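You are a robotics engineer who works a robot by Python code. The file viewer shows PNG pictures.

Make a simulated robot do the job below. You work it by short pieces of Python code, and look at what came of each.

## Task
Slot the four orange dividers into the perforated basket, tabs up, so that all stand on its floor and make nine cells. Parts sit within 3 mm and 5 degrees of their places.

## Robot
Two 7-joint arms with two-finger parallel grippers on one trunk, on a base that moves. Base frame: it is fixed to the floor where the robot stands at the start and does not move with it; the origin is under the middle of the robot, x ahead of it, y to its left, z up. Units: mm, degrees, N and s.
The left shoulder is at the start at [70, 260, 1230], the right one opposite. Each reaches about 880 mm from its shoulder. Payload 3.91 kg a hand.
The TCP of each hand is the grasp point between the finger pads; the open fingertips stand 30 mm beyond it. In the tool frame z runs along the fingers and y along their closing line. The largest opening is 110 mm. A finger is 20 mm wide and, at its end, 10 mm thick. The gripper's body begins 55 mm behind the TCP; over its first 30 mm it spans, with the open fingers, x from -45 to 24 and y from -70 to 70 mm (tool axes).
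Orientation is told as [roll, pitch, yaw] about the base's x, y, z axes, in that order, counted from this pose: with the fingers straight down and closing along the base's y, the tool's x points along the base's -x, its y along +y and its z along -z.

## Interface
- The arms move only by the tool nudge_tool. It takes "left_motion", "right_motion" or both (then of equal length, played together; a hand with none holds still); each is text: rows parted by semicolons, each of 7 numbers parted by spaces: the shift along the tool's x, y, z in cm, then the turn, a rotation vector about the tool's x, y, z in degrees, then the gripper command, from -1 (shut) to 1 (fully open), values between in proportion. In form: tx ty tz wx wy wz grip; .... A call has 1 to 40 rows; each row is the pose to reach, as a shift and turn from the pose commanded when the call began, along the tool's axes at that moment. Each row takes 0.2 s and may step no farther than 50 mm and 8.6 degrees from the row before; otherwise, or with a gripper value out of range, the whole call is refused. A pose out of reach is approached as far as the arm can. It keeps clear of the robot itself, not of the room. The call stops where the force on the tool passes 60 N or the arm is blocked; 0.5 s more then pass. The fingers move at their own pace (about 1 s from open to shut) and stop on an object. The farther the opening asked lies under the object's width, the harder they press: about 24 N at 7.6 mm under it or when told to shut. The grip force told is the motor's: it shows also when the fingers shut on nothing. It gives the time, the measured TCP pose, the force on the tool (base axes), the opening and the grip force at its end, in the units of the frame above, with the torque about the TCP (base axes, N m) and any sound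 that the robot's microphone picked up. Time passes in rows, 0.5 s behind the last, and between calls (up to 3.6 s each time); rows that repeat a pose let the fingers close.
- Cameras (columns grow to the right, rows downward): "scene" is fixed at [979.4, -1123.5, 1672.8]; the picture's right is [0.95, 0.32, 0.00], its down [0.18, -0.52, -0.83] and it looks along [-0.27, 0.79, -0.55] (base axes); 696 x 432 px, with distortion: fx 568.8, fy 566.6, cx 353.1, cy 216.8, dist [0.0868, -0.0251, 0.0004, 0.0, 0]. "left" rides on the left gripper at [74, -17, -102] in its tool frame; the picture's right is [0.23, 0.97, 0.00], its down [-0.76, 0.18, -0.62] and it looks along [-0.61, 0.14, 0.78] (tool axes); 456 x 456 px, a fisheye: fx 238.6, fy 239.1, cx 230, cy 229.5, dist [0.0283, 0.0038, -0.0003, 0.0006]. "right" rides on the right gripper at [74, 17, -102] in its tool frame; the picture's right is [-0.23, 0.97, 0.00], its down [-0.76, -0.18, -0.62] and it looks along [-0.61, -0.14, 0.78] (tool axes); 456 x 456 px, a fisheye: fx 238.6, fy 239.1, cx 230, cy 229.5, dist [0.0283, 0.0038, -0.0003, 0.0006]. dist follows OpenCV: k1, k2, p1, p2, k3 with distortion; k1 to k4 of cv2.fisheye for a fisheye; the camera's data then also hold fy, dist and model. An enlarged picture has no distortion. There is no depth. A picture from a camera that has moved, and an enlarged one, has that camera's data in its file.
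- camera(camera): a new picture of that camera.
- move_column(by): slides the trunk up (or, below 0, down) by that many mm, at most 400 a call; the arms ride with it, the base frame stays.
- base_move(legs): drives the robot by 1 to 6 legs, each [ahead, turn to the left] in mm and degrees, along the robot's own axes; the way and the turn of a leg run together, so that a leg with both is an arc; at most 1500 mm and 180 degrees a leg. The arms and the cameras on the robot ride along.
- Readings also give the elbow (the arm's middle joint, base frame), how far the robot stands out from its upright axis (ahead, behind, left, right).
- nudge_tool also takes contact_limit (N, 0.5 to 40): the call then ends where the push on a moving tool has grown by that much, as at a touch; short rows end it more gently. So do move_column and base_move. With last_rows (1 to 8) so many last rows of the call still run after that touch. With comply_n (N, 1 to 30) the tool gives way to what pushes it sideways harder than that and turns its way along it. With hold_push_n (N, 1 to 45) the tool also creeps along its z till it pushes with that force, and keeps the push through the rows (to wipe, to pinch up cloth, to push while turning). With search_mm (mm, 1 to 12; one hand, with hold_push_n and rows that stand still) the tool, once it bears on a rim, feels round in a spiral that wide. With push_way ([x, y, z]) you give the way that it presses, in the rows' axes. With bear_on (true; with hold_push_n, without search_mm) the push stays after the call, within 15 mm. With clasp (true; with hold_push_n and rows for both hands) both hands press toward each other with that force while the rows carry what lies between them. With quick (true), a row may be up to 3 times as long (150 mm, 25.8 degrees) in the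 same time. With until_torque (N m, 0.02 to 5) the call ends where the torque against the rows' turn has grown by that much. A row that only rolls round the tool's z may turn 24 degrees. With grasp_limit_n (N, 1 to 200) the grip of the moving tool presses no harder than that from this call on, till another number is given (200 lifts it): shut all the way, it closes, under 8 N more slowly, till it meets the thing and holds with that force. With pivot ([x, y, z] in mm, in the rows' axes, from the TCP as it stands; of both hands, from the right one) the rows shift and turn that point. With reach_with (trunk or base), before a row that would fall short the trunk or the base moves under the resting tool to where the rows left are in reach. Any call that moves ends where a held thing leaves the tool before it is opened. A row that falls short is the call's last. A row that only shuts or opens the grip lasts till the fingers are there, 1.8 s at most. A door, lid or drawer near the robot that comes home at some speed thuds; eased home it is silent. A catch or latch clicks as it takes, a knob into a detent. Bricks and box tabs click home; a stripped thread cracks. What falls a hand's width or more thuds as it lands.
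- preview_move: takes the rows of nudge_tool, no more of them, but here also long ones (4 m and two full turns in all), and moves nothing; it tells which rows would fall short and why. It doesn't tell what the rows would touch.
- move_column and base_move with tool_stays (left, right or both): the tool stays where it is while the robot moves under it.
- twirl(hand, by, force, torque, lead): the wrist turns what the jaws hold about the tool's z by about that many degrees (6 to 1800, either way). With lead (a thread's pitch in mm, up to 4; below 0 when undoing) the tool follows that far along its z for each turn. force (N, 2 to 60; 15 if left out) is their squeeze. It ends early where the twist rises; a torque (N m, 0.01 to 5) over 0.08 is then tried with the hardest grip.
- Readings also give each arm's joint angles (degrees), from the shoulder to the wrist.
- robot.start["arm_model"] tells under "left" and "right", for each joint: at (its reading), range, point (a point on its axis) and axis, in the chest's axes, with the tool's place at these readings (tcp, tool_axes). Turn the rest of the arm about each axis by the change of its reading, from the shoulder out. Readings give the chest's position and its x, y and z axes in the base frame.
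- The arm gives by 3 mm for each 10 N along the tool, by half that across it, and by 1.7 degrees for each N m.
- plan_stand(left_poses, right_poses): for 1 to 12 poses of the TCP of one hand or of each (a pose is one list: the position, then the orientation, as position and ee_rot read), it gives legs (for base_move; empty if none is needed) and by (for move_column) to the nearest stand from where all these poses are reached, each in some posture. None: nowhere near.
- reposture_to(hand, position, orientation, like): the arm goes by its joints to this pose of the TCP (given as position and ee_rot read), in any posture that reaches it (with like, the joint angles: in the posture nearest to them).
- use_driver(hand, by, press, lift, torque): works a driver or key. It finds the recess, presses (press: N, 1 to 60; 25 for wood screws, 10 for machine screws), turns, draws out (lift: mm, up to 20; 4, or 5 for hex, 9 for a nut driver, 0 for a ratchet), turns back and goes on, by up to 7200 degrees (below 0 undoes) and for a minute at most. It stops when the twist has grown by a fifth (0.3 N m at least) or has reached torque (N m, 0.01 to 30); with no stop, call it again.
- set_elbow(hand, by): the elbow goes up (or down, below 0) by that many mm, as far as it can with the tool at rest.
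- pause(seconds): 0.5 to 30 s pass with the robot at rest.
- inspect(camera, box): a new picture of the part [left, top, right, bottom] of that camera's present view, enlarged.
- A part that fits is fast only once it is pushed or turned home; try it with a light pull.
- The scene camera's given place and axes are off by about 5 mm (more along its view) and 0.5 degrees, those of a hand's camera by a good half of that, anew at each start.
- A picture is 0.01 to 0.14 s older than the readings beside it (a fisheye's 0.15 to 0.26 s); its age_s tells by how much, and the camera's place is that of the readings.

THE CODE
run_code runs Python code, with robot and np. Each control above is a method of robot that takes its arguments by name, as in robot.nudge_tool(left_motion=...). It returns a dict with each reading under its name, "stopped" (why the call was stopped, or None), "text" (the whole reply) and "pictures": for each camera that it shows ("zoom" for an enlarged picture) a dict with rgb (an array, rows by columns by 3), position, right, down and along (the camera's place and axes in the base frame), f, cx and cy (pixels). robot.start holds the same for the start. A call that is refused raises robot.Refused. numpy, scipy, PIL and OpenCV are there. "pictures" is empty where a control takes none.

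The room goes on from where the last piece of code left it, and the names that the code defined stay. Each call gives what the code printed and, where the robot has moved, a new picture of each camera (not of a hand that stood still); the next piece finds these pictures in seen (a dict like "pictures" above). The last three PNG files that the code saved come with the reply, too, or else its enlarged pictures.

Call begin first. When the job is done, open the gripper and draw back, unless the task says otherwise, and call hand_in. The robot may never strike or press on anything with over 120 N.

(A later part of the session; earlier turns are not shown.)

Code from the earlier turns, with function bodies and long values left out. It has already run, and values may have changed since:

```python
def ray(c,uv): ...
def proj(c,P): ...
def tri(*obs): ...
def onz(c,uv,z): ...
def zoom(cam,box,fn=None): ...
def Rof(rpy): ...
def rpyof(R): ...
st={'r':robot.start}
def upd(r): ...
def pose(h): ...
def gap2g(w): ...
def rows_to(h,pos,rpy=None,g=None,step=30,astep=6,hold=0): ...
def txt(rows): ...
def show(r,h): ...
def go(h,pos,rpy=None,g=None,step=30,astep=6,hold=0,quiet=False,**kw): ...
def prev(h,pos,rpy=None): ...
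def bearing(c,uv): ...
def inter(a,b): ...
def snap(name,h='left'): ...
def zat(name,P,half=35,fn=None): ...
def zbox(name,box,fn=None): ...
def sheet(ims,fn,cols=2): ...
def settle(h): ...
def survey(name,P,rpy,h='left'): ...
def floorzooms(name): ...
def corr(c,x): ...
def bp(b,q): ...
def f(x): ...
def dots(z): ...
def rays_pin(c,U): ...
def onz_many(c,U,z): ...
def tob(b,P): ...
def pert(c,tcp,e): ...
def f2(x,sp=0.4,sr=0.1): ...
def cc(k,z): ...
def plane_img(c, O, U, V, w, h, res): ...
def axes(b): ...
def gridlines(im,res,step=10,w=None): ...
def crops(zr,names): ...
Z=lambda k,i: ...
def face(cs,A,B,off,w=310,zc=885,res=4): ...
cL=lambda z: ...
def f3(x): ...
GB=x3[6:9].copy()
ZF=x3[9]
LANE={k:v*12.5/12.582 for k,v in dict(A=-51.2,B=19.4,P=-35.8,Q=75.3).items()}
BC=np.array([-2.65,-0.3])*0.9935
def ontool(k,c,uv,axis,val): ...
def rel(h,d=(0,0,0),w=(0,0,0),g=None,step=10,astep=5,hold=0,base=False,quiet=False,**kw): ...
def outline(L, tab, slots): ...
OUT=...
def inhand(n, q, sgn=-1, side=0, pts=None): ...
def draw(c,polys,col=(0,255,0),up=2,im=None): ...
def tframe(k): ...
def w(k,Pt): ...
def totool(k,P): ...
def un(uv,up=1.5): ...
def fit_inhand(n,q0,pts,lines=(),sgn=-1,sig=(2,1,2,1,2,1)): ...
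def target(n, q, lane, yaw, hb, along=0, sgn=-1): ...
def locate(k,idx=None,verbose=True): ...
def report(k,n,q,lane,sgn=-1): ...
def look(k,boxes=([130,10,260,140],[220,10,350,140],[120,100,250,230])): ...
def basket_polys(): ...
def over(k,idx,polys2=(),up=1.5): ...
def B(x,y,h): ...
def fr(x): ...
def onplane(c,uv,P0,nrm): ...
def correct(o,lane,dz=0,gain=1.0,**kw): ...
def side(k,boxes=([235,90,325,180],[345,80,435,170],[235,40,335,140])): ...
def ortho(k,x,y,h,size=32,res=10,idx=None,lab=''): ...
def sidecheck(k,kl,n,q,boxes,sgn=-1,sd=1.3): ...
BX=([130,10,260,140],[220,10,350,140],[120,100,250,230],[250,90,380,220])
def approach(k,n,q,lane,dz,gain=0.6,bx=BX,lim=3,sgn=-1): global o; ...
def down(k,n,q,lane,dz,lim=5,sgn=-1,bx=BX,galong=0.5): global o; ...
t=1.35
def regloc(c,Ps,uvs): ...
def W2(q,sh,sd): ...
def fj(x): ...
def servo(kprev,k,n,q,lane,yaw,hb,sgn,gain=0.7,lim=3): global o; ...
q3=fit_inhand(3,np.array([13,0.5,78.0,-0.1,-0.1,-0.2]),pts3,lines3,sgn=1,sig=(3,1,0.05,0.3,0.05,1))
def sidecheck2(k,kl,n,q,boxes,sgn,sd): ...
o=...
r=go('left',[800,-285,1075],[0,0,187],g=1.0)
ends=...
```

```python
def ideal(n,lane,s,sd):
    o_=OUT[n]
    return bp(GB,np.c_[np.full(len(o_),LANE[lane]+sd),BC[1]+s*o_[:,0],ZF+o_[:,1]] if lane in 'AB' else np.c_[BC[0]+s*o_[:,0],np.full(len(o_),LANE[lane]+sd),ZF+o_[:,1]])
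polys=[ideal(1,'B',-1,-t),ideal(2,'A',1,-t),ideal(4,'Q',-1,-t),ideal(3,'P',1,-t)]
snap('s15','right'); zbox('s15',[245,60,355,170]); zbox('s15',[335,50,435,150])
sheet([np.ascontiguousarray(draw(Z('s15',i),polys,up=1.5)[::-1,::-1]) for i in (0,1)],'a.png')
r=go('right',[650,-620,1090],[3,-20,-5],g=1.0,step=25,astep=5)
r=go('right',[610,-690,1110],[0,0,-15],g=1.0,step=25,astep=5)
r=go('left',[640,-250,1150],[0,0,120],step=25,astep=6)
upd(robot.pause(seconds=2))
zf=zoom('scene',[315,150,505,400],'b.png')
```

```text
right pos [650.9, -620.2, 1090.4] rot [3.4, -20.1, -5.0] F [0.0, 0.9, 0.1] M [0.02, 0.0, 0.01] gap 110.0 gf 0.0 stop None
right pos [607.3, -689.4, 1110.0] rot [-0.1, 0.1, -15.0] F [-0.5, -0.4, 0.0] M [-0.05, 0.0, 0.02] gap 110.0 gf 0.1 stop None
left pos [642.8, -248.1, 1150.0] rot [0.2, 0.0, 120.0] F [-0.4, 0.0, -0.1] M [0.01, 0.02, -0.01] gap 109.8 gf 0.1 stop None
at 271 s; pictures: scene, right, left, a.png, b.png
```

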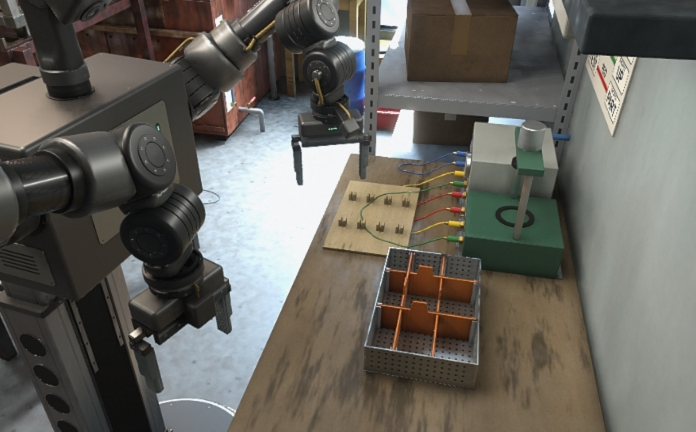

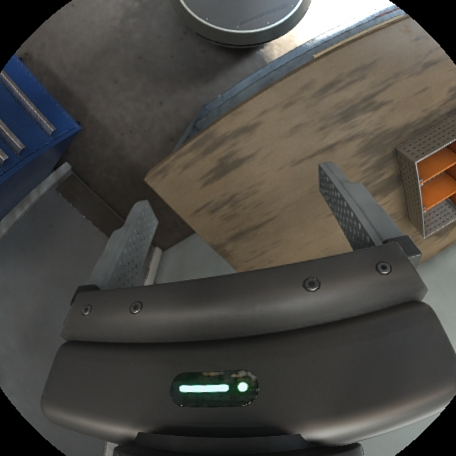

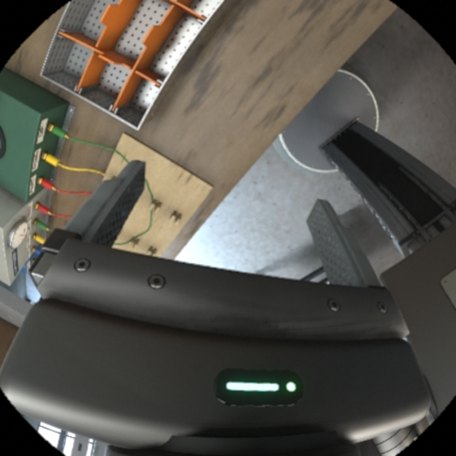

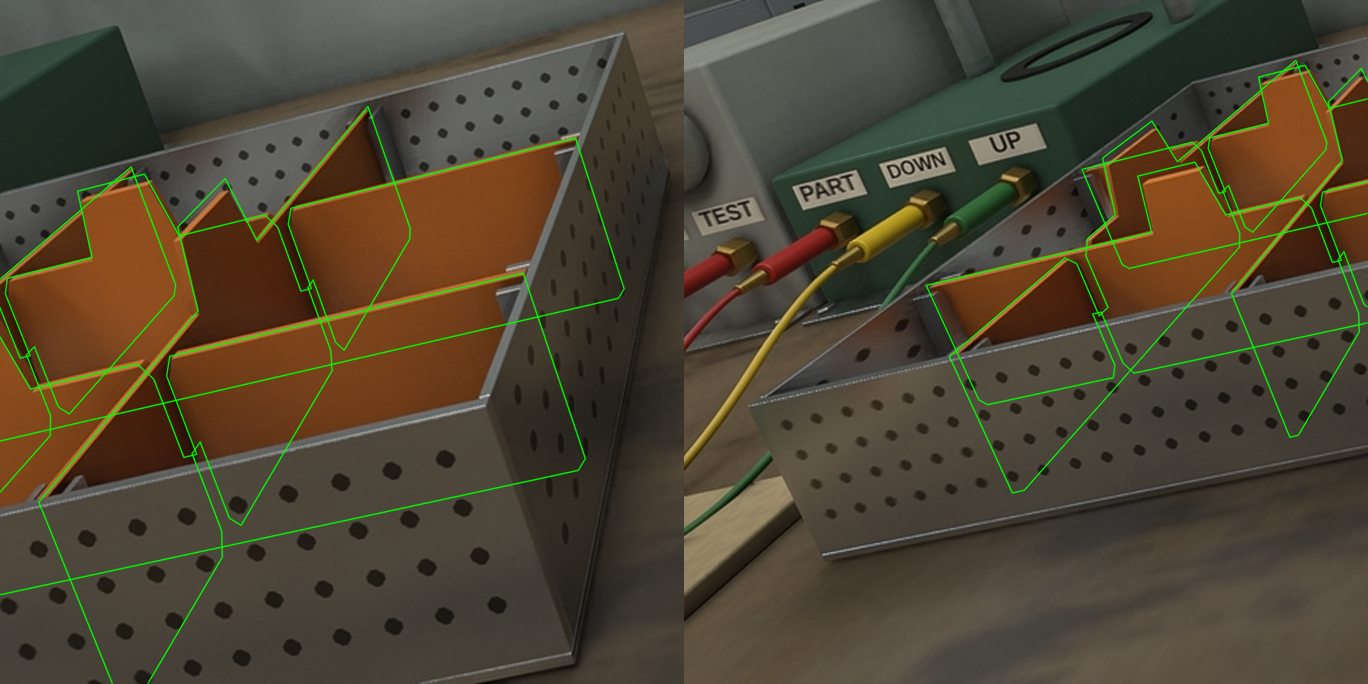

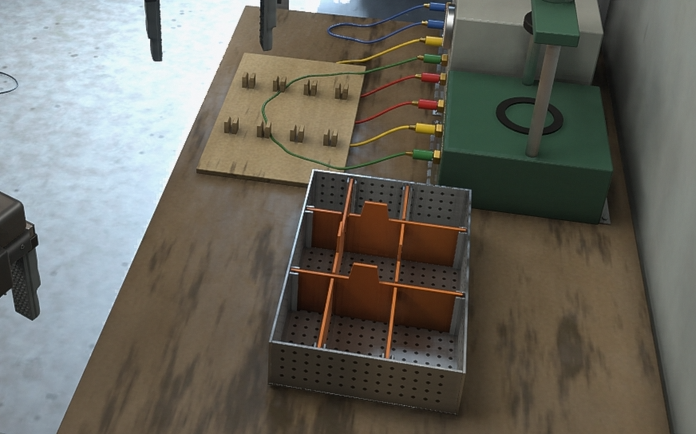

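Request:
hand_in()

```text
Handed in.
```

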